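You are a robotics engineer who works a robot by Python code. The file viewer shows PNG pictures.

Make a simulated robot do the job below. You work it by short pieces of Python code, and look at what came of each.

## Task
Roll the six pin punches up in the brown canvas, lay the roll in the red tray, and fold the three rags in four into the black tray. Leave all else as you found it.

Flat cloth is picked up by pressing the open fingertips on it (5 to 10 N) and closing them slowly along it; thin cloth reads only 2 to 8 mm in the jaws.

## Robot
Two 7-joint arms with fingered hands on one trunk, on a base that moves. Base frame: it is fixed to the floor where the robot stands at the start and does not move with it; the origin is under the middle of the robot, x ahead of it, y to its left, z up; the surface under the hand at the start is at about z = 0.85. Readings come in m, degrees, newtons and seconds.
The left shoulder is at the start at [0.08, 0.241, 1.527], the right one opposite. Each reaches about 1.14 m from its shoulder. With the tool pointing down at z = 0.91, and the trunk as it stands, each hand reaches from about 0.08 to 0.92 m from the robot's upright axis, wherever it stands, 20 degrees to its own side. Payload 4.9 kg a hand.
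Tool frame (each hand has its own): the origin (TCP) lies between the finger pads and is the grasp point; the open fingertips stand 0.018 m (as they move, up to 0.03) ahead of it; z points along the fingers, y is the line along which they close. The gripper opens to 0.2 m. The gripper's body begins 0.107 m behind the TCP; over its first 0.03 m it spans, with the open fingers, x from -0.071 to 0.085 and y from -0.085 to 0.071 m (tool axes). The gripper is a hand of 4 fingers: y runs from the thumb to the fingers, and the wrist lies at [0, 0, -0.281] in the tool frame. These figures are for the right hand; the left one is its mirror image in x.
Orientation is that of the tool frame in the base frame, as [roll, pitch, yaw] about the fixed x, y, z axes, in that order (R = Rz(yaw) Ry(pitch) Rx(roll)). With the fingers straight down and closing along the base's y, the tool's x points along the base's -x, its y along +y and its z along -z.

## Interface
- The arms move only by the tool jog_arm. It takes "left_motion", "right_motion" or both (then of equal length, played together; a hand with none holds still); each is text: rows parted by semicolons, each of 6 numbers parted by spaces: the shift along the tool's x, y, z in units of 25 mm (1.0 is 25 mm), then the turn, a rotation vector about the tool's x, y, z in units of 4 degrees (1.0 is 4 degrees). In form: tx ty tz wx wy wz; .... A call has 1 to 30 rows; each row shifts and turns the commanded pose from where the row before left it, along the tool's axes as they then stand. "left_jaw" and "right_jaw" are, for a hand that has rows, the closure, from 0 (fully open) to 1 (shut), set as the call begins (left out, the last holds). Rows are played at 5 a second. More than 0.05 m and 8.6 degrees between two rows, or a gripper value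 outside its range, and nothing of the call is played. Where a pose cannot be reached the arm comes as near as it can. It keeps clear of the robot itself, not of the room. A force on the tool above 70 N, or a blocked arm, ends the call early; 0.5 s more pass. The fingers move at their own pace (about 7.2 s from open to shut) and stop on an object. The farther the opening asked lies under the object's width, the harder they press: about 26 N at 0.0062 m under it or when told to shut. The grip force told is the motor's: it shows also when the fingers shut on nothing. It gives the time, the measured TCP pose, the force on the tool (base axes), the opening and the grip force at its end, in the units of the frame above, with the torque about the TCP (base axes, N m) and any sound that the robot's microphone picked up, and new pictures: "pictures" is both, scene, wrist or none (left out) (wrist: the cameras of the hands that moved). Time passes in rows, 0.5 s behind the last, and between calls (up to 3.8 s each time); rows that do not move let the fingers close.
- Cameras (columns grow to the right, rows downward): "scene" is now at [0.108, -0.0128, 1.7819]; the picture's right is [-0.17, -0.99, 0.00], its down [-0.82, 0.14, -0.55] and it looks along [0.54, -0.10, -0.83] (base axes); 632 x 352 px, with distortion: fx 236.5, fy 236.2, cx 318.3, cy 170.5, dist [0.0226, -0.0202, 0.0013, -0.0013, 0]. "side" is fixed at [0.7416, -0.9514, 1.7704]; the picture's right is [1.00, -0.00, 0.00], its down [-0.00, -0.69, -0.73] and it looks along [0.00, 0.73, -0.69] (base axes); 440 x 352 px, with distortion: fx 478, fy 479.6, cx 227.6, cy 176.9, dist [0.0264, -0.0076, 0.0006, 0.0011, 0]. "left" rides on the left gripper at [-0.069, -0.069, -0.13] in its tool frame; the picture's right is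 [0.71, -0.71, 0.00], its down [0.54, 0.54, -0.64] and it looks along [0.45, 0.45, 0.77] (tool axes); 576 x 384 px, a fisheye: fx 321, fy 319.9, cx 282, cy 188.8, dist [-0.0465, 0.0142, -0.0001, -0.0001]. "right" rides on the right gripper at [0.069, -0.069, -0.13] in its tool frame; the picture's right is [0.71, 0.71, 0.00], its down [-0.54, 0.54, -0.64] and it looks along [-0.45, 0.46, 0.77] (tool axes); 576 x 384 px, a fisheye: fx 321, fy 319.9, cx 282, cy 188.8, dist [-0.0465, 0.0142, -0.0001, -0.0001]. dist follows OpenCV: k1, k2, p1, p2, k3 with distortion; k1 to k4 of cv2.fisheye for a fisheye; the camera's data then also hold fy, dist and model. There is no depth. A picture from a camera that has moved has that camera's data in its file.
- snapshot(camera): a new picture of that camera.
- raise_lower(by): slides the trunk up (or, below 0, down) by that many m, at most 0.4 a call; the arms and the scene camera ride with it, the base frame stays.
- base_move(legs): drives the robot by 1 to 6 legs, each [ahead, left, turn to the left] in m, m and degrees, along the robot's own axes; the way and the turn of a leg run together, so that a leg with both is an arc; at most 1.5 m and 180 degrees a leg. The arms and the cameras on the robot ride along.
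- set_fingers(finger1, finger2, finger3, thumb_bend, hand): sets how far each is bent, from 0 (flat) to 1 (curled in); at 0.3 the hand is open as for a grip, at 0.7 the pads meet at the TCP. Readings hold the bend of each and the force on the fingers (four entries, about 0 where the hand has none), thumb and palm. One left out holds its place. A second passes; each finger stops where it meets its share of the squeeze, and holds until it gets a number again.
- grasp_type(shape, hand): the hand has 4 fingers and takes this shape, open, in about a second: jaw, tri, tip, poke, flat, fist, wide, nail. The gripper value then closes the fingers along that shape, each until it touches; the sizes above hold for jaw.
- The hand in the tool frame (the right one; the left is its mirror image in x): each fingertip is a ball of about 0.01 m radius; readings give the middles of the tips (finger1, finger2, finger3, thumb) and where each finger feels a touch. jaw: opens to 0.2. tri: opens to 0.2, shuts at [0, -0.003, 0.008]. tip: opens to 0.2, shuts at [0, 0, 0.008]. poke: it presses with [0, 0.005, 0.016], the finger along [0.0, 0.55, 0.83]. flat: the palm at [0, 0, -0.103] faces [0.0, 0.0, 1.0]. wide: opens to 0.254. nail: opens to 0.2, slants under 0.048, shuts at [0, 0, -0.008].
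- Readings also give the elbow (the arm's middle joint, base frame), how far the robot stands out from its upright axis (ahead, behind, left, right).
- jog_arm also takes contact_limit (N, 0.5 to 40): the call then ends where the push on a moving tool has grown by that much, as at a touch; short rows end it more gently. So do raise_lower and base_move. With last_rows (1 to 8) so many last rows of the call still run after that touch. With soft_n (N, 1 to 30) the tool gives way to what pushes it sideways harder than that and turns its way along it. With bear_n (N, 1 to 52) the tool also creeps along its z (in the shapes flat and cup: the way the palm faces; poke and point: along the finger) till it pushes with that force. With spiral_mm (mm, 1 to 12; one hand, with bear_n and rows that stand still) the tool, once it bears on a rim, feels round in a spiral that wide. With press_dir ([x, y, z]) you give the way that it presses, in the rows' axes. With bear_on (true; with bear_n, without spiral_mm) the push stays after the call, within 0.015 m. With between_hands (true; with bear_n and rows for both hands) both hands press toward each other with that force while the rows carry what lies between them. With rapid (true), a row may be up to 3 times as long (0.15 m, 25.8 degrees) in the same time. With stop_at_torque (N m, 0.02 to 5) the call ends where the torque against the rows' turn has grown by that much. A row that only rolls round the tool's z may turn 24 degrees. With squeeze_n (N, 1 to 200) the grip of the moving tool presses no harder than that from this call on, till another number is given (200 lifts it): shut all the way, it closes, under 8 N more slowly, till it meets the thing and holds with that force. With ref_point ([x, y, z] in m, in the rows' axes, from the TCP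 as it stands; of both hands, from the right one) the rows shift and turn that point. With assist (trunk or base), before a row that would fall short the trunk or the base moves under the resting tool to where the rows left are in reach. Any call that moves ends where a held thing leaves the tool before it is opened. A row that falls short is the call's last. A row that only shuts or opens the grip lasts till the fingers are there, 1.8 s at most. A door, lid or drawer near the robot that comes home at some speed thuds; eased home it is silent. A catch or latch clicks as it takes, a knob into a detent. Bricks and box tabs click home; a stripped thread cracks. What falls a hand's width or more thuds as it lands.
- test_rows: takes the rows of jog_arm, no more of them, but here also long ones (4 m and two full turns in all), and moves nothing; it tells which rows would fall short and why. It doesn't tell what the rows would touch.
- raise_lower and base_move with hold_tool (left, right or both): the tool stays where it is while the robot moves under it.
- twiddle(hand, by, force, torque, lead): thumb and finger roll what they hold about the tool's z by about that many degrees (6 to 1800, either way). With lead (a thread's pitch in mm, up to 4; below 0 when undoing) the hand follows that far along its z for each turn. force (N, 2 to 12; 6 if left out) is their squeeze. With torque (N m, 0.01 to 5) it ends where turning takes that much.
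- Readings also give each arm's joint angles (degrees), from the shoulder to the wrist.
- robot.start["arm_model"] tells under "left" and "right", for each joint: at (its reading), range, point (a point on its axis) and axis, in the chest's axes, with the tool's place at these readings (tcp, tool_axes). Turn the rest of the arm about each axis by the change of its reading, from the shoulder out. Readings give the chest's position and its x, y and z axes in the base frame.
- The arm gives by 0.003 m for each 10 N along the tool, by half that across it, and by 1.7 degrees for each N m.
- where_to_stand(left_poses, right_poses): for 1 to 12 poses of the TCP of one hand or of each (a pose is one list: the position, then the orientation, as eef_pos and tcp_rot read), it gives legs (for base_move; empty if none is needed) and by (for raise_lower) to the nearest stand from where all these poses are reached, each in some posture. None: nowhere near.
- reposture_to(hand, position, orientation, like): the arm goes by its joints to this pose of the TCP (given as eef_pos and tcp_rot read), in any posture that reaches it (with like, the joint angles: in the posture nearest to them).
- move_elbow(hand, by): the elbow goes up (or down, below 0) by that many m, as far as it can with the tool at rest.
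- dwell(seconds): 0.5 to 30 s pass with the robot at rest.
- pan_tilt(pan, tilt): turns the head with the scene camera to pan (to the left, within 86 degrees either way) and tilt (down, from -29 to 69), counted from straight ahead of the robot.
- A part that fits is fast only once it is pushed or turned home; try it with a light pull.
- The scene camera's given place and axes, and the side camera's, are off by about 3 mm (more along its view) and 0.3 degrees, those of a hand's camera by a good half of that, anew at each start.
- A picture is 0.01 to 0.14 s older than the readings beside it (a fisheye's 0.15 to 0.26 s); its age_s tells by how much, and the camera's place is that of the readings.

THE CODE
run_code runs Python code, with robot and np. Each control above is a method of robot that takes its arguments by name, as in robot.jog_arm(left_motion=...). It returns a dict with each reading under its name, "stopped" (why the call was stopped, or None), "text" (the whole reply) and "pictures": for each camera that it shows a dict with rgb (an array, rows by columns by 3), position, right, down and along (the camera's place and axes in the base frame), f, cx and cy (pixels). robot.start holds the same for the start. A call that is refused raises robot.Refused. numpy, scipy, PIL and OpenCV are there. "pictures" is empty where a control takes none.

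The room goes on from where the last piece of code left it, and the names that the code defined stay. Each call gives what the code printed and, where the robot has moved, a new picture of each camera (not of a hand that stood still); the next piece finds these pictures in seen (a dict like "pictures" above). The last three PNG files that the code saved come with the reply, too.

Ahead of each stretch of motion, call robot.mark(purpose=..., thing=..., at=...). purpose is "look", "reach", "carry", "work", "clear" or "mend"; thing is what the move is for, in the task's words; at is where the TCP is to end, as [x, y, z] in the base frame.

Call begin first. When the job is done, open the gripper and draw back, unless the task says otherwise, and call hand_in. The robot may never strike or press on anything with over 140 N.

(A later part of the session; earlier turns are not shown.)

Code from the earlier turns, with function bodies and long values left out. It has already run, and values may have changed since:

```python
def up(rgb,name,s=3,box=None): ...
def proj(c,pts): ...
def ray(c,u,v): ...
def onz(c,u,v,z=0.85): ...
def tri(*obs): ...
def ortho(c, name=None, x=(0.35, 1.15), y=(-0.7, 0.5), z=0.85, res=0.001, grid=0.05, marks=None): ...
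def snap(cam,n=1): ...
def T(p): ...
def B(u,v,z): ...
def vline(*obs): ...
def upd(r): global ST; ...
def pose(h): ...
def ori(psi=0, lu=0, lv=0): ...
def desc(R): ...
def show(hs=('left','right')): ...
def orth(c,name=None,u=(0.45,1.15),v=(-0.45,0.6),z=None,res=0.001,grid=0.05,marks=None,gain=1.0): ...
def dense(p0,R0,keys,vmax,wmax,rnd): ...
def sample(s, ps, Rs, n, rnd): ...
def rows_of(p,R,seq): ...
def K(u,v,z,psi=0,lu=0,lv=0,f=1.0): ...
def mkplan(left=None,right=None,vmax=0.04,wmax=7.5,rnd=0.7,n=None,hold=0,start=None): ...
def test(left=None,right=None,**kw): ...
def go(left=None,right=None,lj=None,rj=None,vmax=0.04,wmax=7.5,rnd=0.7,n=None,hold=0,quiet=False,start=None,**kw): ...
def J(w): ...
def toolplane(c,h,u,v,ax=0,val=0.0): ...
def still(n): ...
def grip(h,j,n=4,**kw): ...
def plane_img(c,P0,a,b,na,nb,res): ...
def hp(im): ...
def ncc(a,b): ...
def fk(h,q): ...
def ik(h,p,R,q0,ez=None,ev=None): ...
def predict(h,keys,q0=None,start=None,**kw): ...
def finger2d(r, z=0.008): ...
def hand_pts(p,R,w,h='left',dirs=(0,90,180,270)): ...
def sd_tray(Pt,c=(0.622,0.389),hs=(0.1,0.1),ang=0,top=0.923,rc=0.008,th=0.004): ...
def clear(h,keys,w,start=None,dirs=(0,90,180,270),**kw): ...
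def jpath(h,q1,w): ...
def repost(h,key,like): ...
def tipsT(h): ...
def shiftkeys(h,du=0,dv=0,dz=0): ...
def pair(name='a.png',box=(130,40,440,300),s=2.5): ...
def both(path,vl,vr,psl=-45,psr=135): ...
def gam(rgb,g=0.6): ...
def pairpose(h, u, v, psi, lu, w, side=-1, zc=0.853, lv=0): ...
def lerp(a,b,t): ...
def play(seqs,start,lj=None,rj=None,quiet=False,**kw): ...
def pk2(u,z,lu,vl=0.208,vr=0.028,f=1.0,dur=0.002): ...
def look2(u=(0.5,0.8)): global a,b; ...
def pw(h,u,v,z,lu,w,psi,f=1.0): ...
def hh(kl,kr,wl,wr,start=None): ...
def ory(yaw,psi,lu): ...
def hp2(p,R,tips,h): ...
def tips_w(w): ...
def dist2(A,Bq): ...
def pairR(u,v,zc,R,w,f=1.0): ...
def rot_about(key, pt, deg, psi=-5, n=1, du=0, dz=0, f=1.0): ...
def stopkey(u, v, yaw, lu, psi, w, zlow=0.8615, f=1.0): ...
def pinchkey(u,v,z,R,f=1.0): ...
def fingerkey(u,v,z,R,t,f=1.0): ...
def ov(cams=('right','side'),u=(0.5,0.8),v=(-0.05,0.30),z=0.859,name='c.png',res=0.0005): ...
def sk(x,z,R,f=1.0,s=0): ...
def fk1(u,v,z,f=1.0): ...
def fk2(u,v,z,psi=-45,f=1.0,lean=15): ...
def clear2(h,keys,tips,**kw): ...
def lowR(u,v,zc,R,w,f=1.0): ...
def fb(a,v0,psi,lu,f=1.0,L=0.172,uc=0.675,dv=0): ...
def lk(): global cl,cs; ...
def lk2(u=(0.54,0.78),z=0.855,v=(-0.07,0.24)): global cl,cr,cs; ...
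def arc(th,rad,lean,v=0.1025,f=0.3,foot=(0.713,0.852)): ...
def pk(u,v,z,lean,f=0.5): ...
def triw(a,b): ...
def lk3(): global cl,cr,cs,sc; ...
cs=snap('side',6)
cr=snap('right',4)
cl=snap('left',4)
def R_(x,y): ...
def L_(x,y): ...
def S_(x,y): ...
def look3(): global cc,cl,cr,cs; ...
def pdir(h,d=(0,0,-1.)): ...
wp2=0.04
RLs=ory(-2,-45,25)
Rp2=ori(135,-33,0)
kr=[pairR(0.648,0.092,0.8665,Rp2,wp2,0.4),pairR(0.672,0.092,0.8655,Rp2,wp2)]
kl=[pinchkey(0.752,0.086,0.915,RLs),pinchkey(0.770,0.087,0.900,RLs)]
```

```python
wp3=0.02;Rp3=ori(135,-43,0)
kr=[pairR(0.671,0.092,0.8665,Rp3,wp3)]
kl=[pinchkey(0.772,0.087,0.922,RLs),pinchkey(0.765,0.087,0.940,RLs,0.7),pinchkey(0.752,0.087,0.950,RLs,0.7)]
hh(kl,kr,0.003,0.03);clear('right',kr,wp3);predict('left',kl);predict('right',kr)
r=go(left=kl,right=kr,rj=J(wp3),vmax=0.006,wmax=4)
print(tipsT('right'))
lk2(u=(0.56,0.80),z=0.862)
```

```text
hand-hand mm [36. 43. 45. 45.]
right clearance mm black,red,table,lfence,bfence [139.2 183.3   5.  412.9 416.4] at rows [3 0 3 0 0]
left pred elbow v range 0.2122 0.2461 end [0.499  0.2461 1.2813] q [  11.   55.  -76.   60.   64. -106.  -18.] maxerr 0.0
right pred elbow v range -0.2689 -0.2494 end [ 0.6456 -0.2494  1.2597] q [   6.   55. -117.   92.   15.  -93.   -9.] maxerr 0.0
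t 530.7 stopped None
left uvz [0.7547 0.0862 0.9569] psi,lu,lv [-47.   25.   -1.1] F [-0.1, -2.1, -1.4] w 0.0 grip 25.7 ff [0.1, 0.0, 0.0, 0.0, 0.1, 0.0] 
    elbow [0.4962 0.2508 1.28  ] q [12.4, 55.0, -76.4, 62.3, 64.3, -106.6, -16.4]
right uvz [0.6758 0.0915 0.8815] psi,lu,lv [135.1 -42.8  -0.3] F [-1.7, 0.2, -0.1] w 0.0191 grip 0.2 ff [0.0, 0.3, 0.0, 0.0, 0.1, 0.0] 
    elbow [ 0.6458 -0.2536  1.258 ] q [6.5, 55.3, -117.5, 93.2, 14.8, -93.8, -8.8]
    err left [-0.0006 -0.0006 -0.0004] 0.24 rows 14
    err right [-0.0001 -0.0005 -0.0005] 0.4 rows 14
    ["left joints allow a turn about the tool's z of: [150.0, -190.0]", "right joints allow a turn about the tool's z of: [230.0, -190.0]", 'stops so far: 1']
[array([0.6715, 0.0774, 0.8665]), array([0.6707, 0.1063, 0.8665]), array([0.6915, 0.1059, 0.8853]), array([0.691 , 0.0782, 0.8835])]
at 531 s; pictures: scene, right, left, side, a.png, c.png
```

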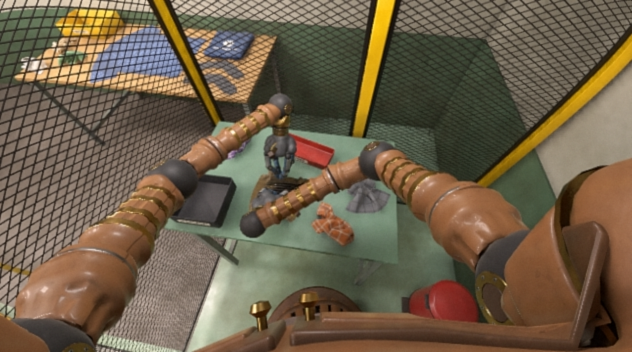

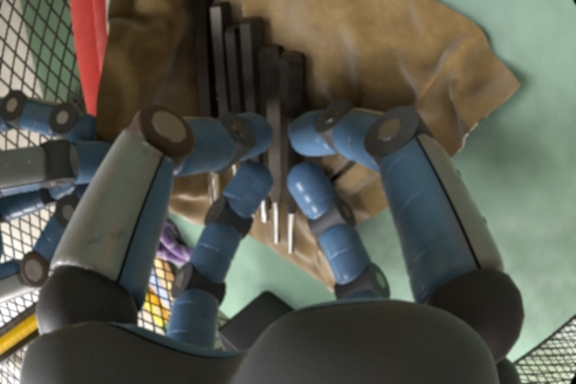

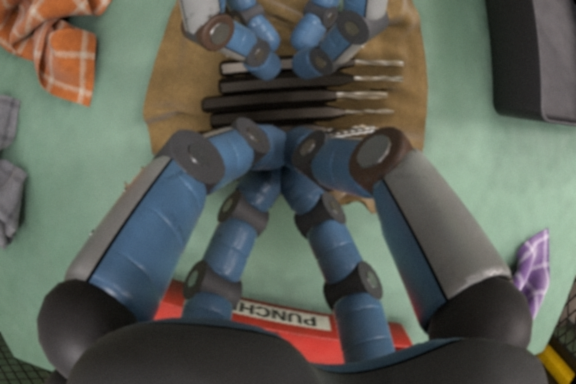

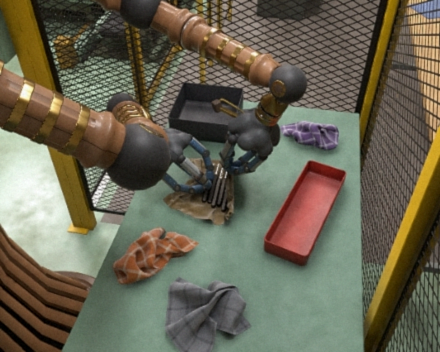

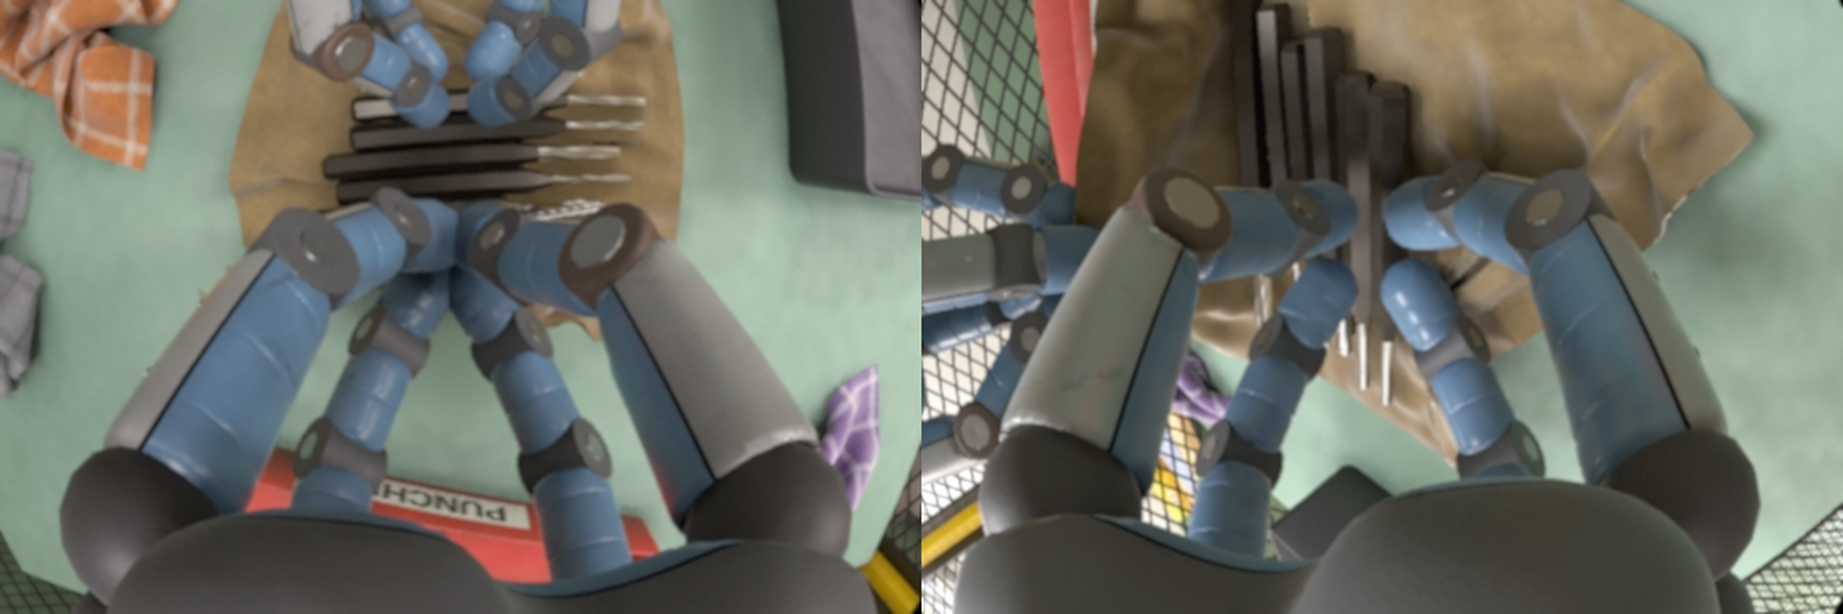

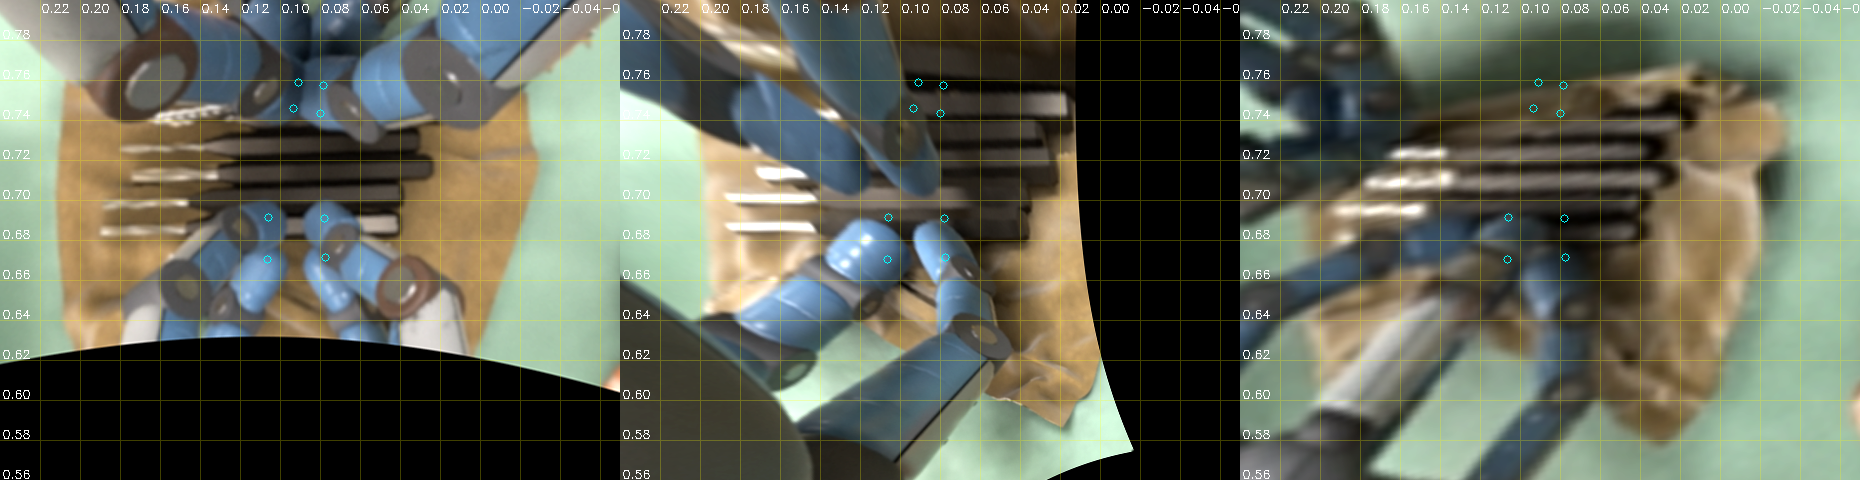

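```python
kl=[pinchkey(0.735,0.087,0.955,RLs),pinchkey(0.716,0.087,0.953,RLs)]
hh(kl,None,0.003,wp3);predict('left',kl)
```

```text
hand-hand mm [40. 28. 22.]
left pred elbow v range 0.255 0.2725 end [0.4721 0.2725 1.262 ] q [  17.   52.  -78.   70.   64. -109.  -13.] maxerr 0.0
at 531 s; pictures: none, as the robot has not moved
```

```python
r=go(left=kl,vmax=0.005,wmax=4)
show(['right'])
lk2(u=(0.60,0.80),z=0.866)
up(gam(cs['rgb'],0.8),'b.png',9,box=(150,140,280,235))
```

```text
t 533.3 stopped None
left uvz [0.7197 0.0872 0.9607] psi,lu,lv [-47.1  25.3  -0.6] F [0.8, -2.7, 0.0] w 0.0 grip 25.9 ff [0.0, 0.1, 0.0, 0.0, 0.1, 0.0] 
    elbow [0.4803 0.2875 1.285 ] q [18.5, 56.5, -85.0, 71.3, 70.7, -104.7, -11.0]
    err left [0.0003 0.0003 0.0004] 0.42 rows 9
    ["left joints allow a turn about the tool's z of: [160.0, -190.0]", 'stops so far: 1']
t 533.3 stopped None
right uvz [0.6754 0.0916 0.8821] psi,lu,lv [135.1 -42.7  -0.4] F [-3.7, 0.7, 2.3] w 0.0191 grip 0.0 ff [0.8, 1.6, 0.2, 0.1, 0.1, 0.0] 
    elbow [ 0.6458 -0.2536  1.258 ] q [6.5, 55.3, -117.5, 93.2, 14.9, -93.8, -8.8]
at 534 s; pictures: scene, left, side, a.png, c.png, b.png
```

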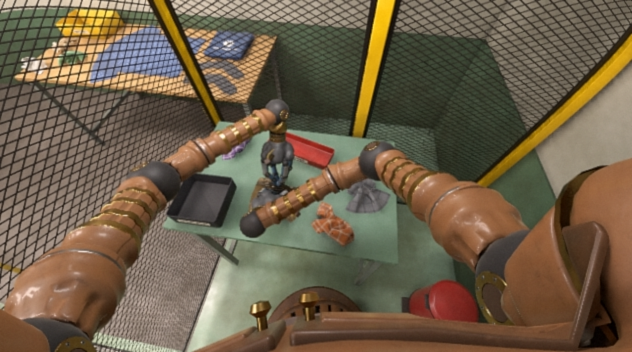

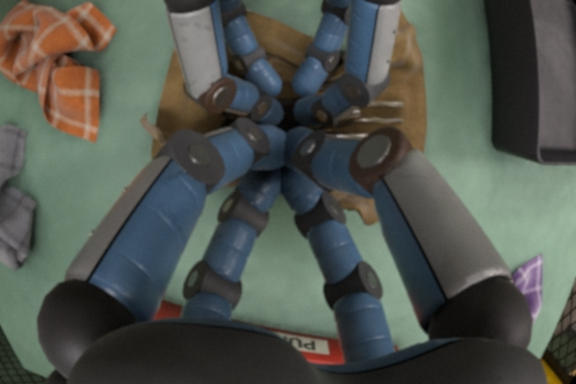

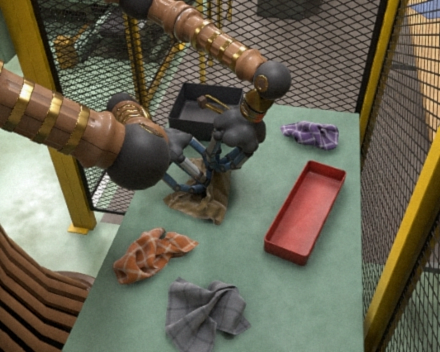

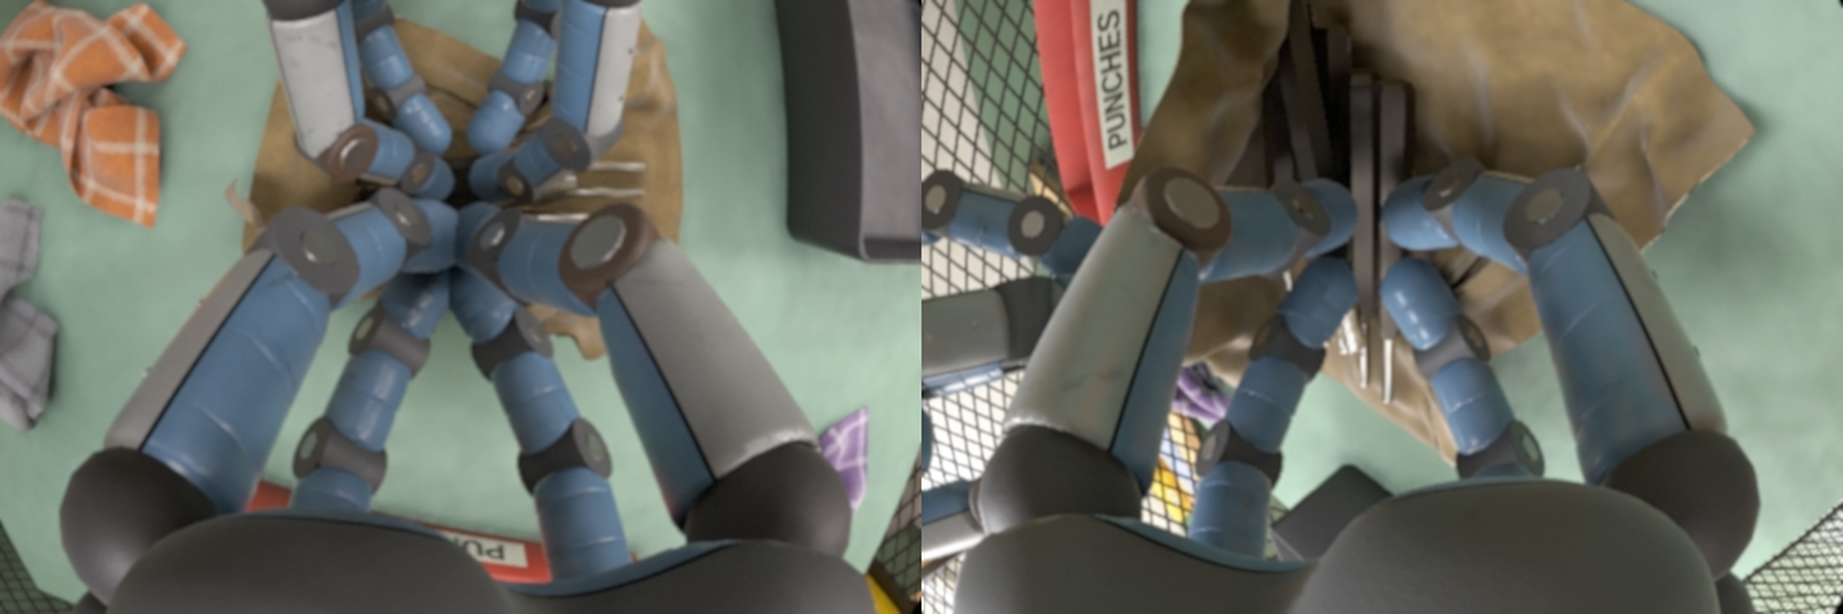

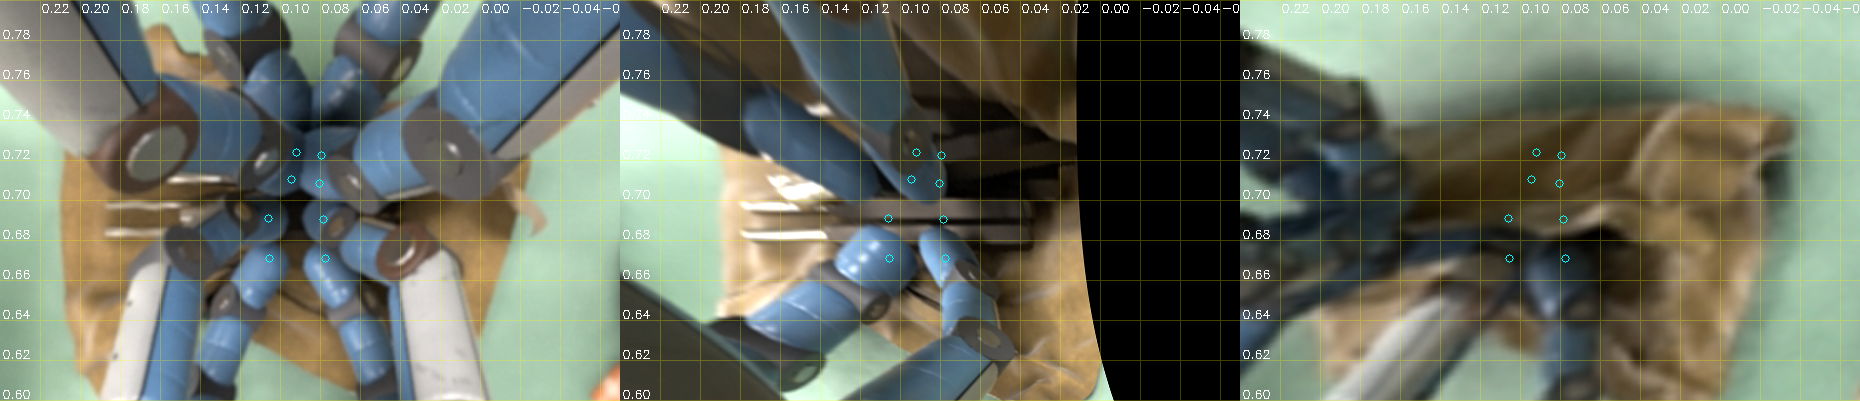

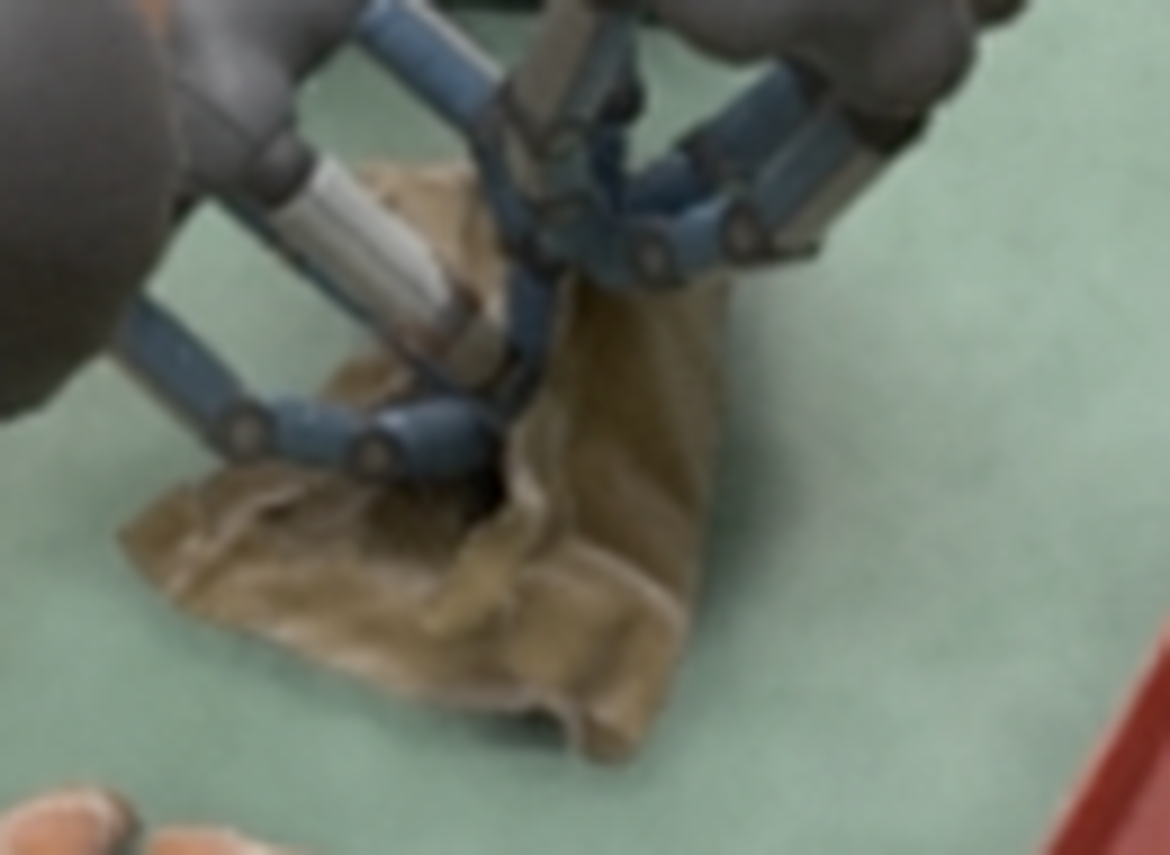

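```python
cr=snap('right',8);up(gam(cr['rgb'],0.5),'a.png',4.5,box=(150,0,400,270))
print(T(np.array(cr['position'])))
```

```text
[ 0.5883 -0.0056  0.9768]
at 534 s; pictures: a.png
```

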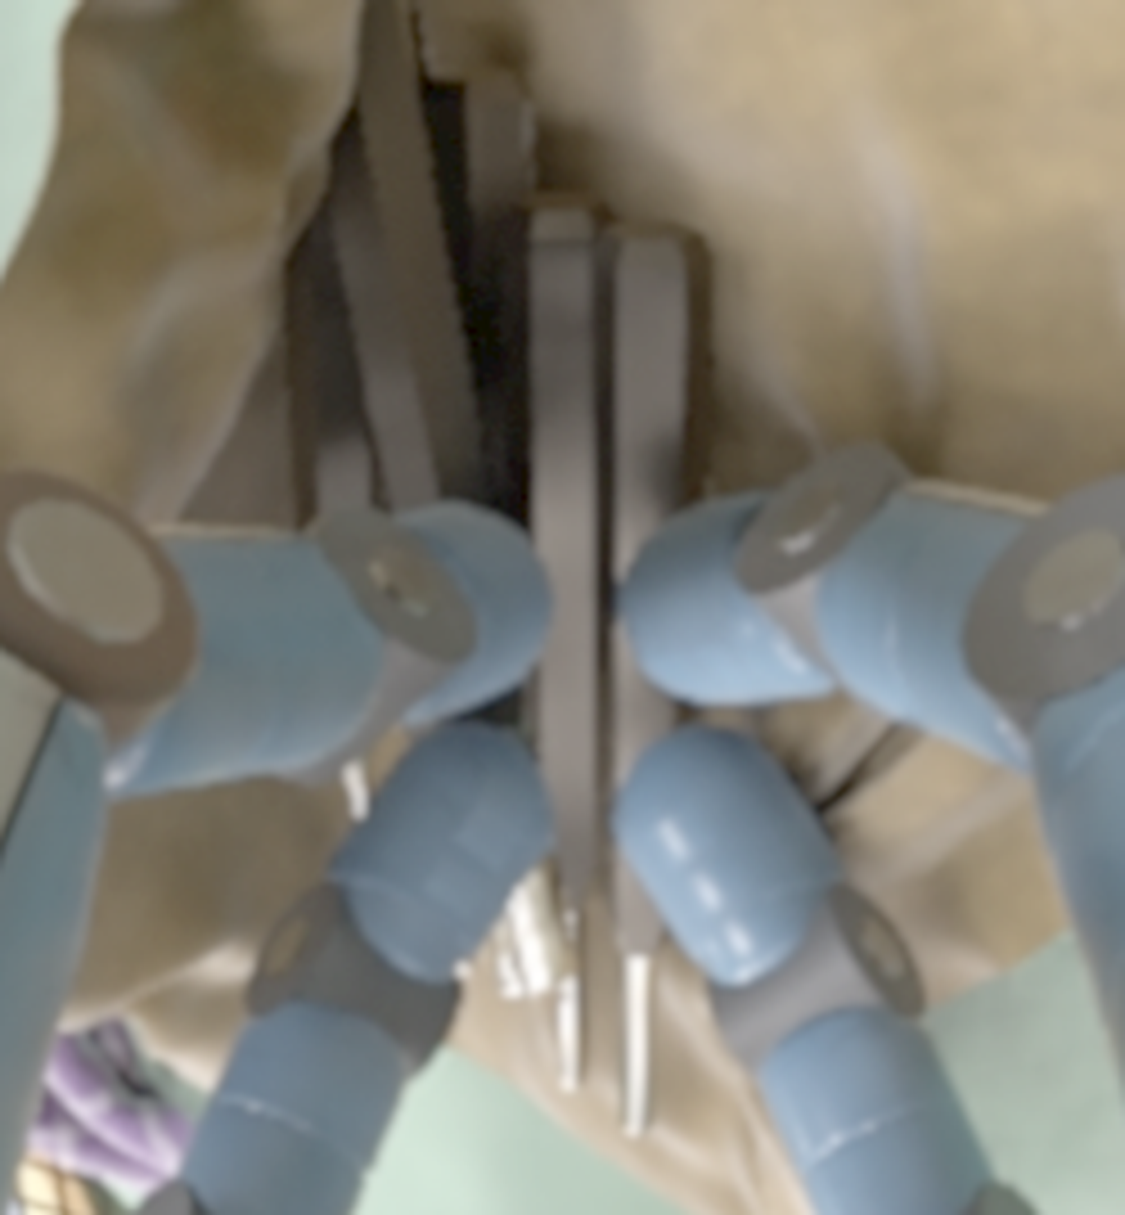

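```python
Rp4=ori(135,-47,0);wp4=0.012
kr=[pairR(0.670,0.090,0.867,Rp4,wp4)]
st5={'right':kr[0][:2],'left':pose('left')}
clear('right',kr,wp4)
for lean in (25,32):
  for (u,z) in ((0.70,0.947),(0.69,0.942),(0.68,0.935)):
    kl=[pinchkey(u,0.082,z,ory(0,-45,lean))]
    print(lean,u,end=' ');hh(kl,None,0.003,wp4,start=st5)
predict('left',kl);test(left=kl)
```

```text
right clearance mm black,red,table,lfence,bfence [140.5 201.4   5.5 414.5 431.3] at rows [2 0 2 0 0]
25 0.7 hand-hand mm [25. 17. 13.]
25 0.69 hand-hand mm [23. 11.  5.]
25 0.68 hand-hand mm [20.  5. -4.]
32 0.7 hand-hand mm [25. 18. 13.]
32 0.69 hand-hand mm [23. 11.  6.]
32 0.68 hand-hand mm [20.  5. -1.]
left pred elbow v range 0.2753 0.2823 end [0.4775 0.2753 1.2713] q [  17.   55.  -85.   67.   73. -107.  -10.] maxerr 0.0
3 rows: every row is in reach
left fingertips at the last pose, as now bent (base frame): [[0.676, -0.046, 0.939], [0.688, -0.05, 0.93], [0.692, -0.037, 0.93], [0.679, -0.033, 0.938]]
at 534 s; pictures: scene, side
```

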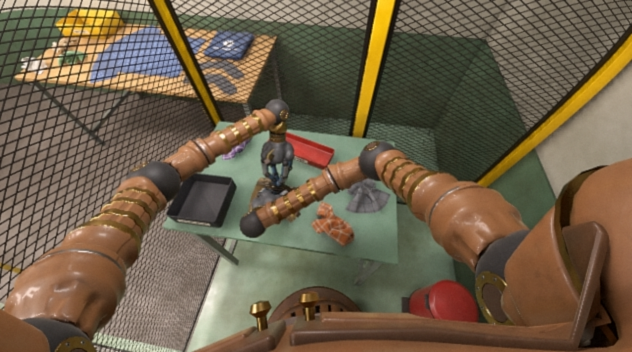

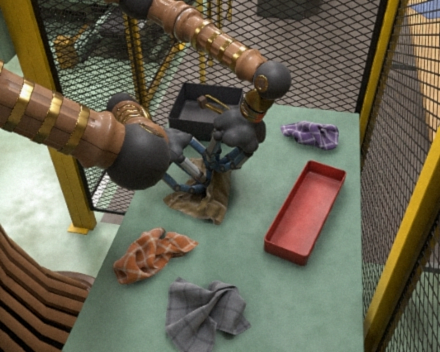

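```python
kl=[pinchkey(0.706,0.083,0.953,ory(0,-45,27)),pinchkey(0.695,0.080,0.950,ory(0,-45,28))]
r=go(left=kl,right=kr,rj=J(wp4),vmax=0.004,wmax=3)
lk2(u=(0.60,0.80),z=0.866)
cr=snap('right',8);up(gam(cr['rgb'],0.5),'b.png',4.5,box=(150,0,400,270))
```

```text
t 536.0 stopped None
left uvz [0.6986 0.0802 0.9565] psi,lu,lv [-44.9  27.6   0. ] F [1.5, -0.9, -0.6] w 0.0 grip 26.5 ff [0.0, 0.0, 0.0, 0.0, 0.0, 0.0] 
    elbow [0.4791 0.2944 1.289 ] q [19.5, 57.3, -88.6, 72.6, 74.6, -103.8, -7.0]
right uvz [0.6715 0.0902 0.8805] psi,lu,lv [135.2 -47.1  -0.2] F [-2.4, -0.6, 2.8] w 0.0116 grip 0.1 ff [1.7, 1.4, 0.1, 0.0, 0.1, 0.0] 
    elbow [ 0.6377 -0.2429  1.253 ] q [4.4, 54.4, -119.0, 91.7, 11.6, -96.5, -6.6]
    err left [-0.0001  0.0002 -0.0006] 0.43 rows 8
    err right [-0.0004  0.0002 -0.0002] 0.26 rows 8
    ["left joints allow a turn about the tool's z of: [160.0, -180.0]", "right joints allow a turn about the tool's z of: [230.0, -190.0]", 'stops so far: 1']
at 536 s; pictures: scene, right, left, side, a.png, c.png, b.png
```

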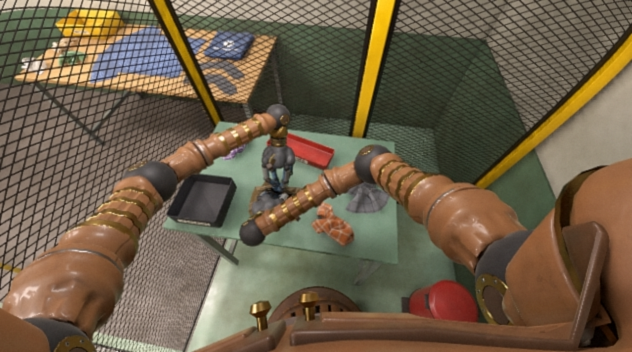

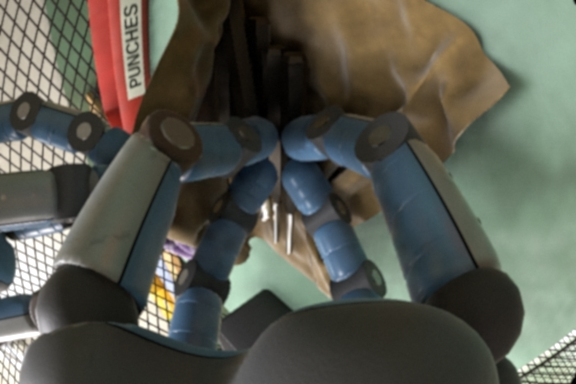

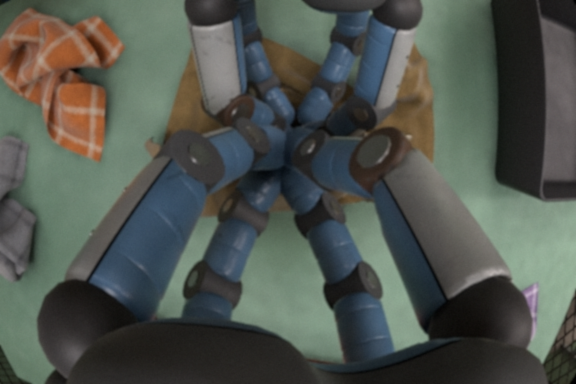

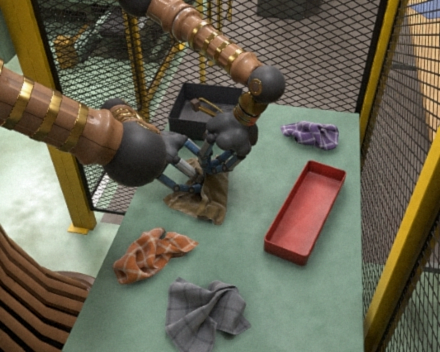

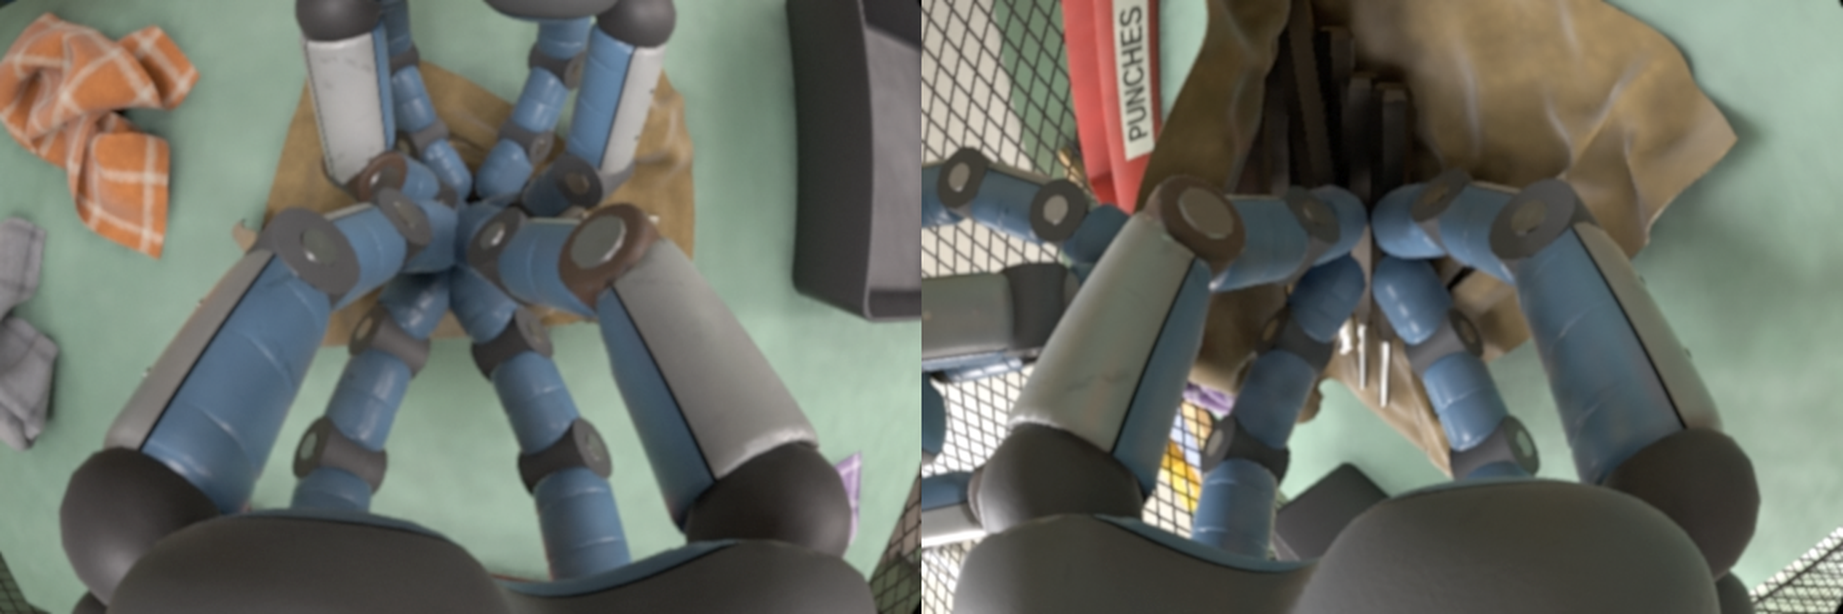

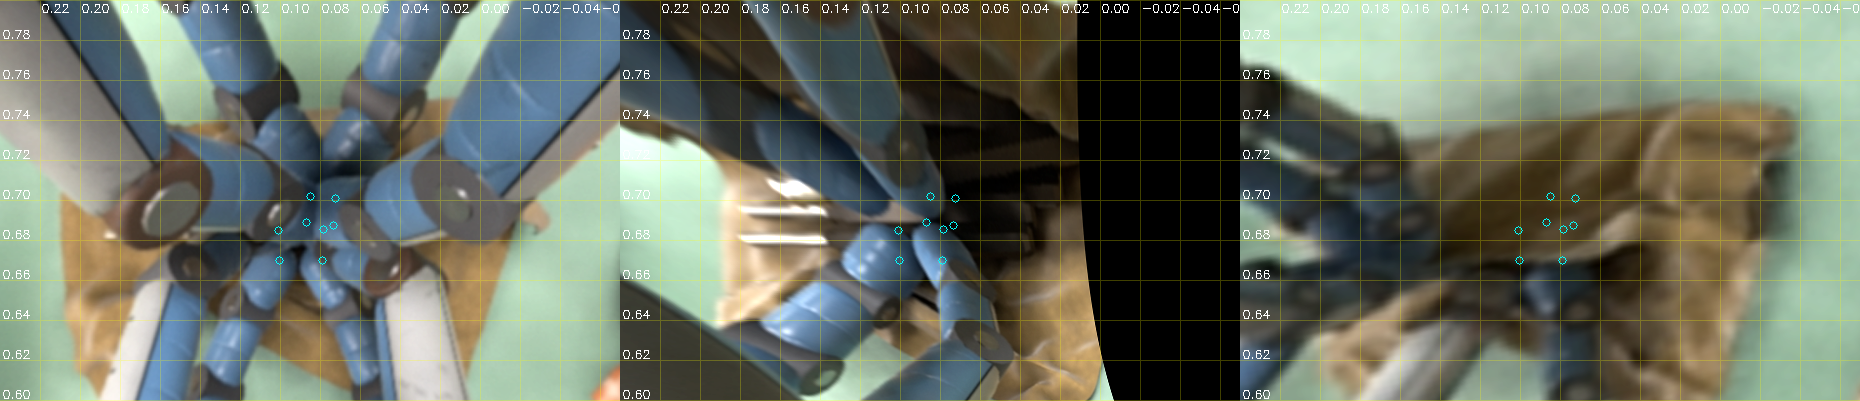

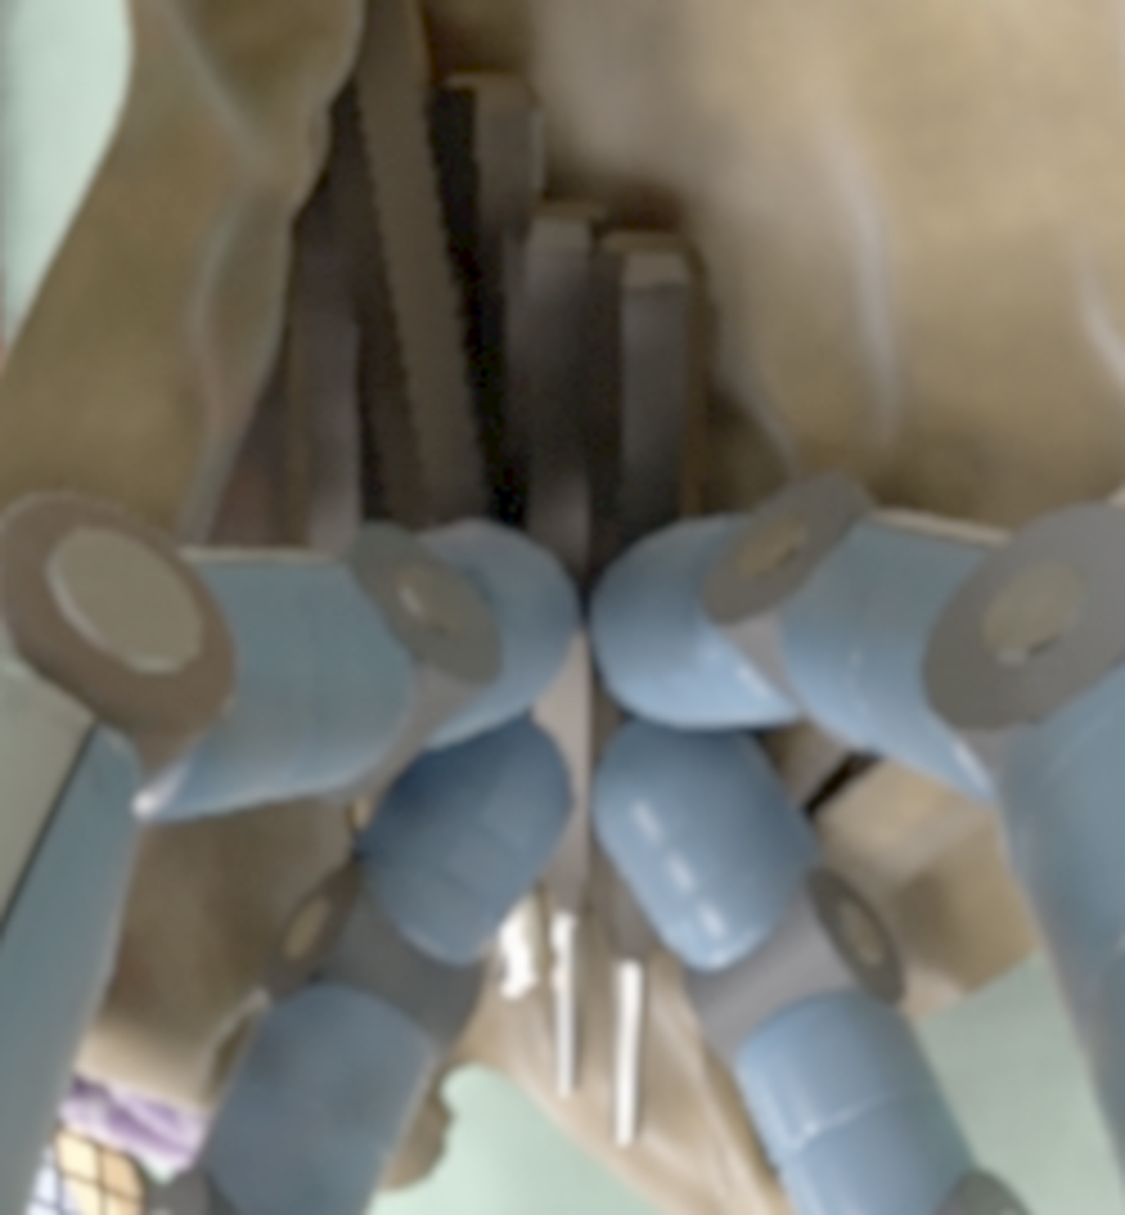

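```python
wp5=0.04;Rp5=ori(135,-30,0)
kl=[pinchkey(0.700,0.082,0.940,ory(0,-45,26))]
kr=[pairR(0.668,0.091,0.867,Rp4,wp4,0.1),pairR(0.657,0.096,0.8625,ori(135,-38,0),0.03,0.6),pairR(0.645,0.098,0.8602,Rp5,wp5,0.7),pairR(0.60,0.098,0.860,Rp5,wp5)]
hh(kl,kr,0.003,0.03);clear('right',kr,0.03,vmax=0.008,wmax=4)
pl=mkplan(kl,kr,vmax=0.008,wmax=4)
for a,b in zip(pl['left'][1],pl['right'][1]): print(T(a[0]),T(b[0]))
```

```text
hand-hand mm [10.  8.  5.  4. 10. 28. 40.]
right clearance mm black,red,table,lfence,bfence [131.2 195.3  -0.7 407.1 430.3] at rows [13  0  0 13  0]
[0.6987 0.0802 0.9563] [0.6712 0.0903 0.8805]
[0.699  0.0803 0.9558] [0.6707 0.0906 0.8806]
[0.6993 0.0805 0.9552] [0.67   0.0911 0.8806]
[0.6996 0.0806 0.9546] [0.6691 0.092  0.8805]
[0.6999 0.0807 0.954 ] [0.6681 0.0932 0.8803]
[0.7003 0.0808 0.9534] [0.6672 0.0945 0.88  ]
[0.7006 0.0809 0.9528] [0.666  0.0956 0.8797]
[0.7009 0.081  0.9521] [0.6642 0.0965 0.8792]
[0.7012 0.0812 0.9515] [0.662  0.0972 0.8785]
[0.7015 0.0813 0.9509] [0.6589 0.0977 0.878 ]
[0.7019 0.0814 0.9503] [0.6532 0.098  0.8777]
[0.7022 0.0815 0.9497] [0.6459 0.098  0.8777]
[0.7025 0.0816 0.9491] [0.6383 0.098  0.8776]
[0.7028 0.0817 0.9485] [0.6307 0.098  0.8776]
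[0.7031 0.0819 0.9479] [0.6233 0.098  0.8776]
[0.7034 0.082  0.9474] [0.6171 0.098  0.8775]
[0.7035 0.082  0.9472] [0.6144 0.098  0.8775]
at 536 s; pictures: none, as the robot has not moved
```

```python
wp5=0.024;Rp5=ori(135,-34,0)
kl=[pinchkey(0.706,0.082,0.941,ory(0,-45,27)),pinchkey(0.712,0.083,0.941,ory(0,-45,27),0.1)]
kr=[pairR(0.668,0.091,0.867,Rp4,wp4,0.12),pairR(0.659,0.096,0.8635,ori(135,-43,0),0.02,0.6),pairR(0.648,0.099,0.8604,ori(135,-39,0),wp5,0.7),pairR(0.598,0.100,0.860,Rp5,wp5)]
hh(kl,kr,0.003,wp5);clear('right',kr,wp5,vmax=0.008,wmax=4)
robot.mark(purpose='mend',thing='brown canvas',at=[float(x) for x in kr[-1][0]])
r=go(left=kl,right=kr,rj=J(wp5),vmax=0.008,wmax=4)
print(tipsT('right'))
lk2(u=(0.54,0.80),z=0.858)
cr=snap('right',8);up(gam(cr['rgb'],0.55),'b.png',3.5,box=(100,0,480,300))
```

```text
hand-hand mm [11. 16. 29. 52. 64.]
right clearance mm black,red,table,lfence,bfence [130.4 198.2  -1.5 405.1 431.8] at rows [13  0 13 13  0]
t 539.5 stopped None
left uvz [0.7151 0.0825 0.9487] psi,lu,lv [-44.9  27.2  -0. ] F [-1.0, -1.8, 0.1] w 0.0 grip 26.3 ff [0.0, 0.1, 0.1, 0.1, 0.1, 0.1] 
    elbow [0.4873 0.2828 1.292 ] q [17.3, 57.7, -87.8, 68.4, 74.3, -102.6, -9.5]
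right uvz [0.6078 0.1008 0.8759] psi,lu,lv [ 1.351e+02 -3.410e+01  1.000e-01] F [1.0, -1.7, 4.8] w 0.0231 grip 0.0 ff [0.8, 0.0, 0.0, 0.0, 0.1, 0.0] 
    elbow [ 0.6314 -0.2471  1.244 ] q [5.1, 52.4, -114.0, 95.8, 20.1, -94.6, -9.7]
    err left [-0.0006 -0.0005  0.0006] 0.2 rows 14
    err right [0.0013 0.0008 0.0006] 0.22 rows 14
    ["left joints allow a turn about the tool's z of: [160.0, -190.0]", "right joints allow a turn about the tool's z of: [230.0, -190.0]", 'stops so far: 1']
[array([0.6004, 0.0855, 0.8613]), array([0.5992, 0.1158, 0.8606]), array([0.6248, 0.1153, 0.8775]), array([0.6255, 0.0854, 0.8789])]
at 540 s; pictures: scene, right, left, side, a.png, c.png, b.png
```

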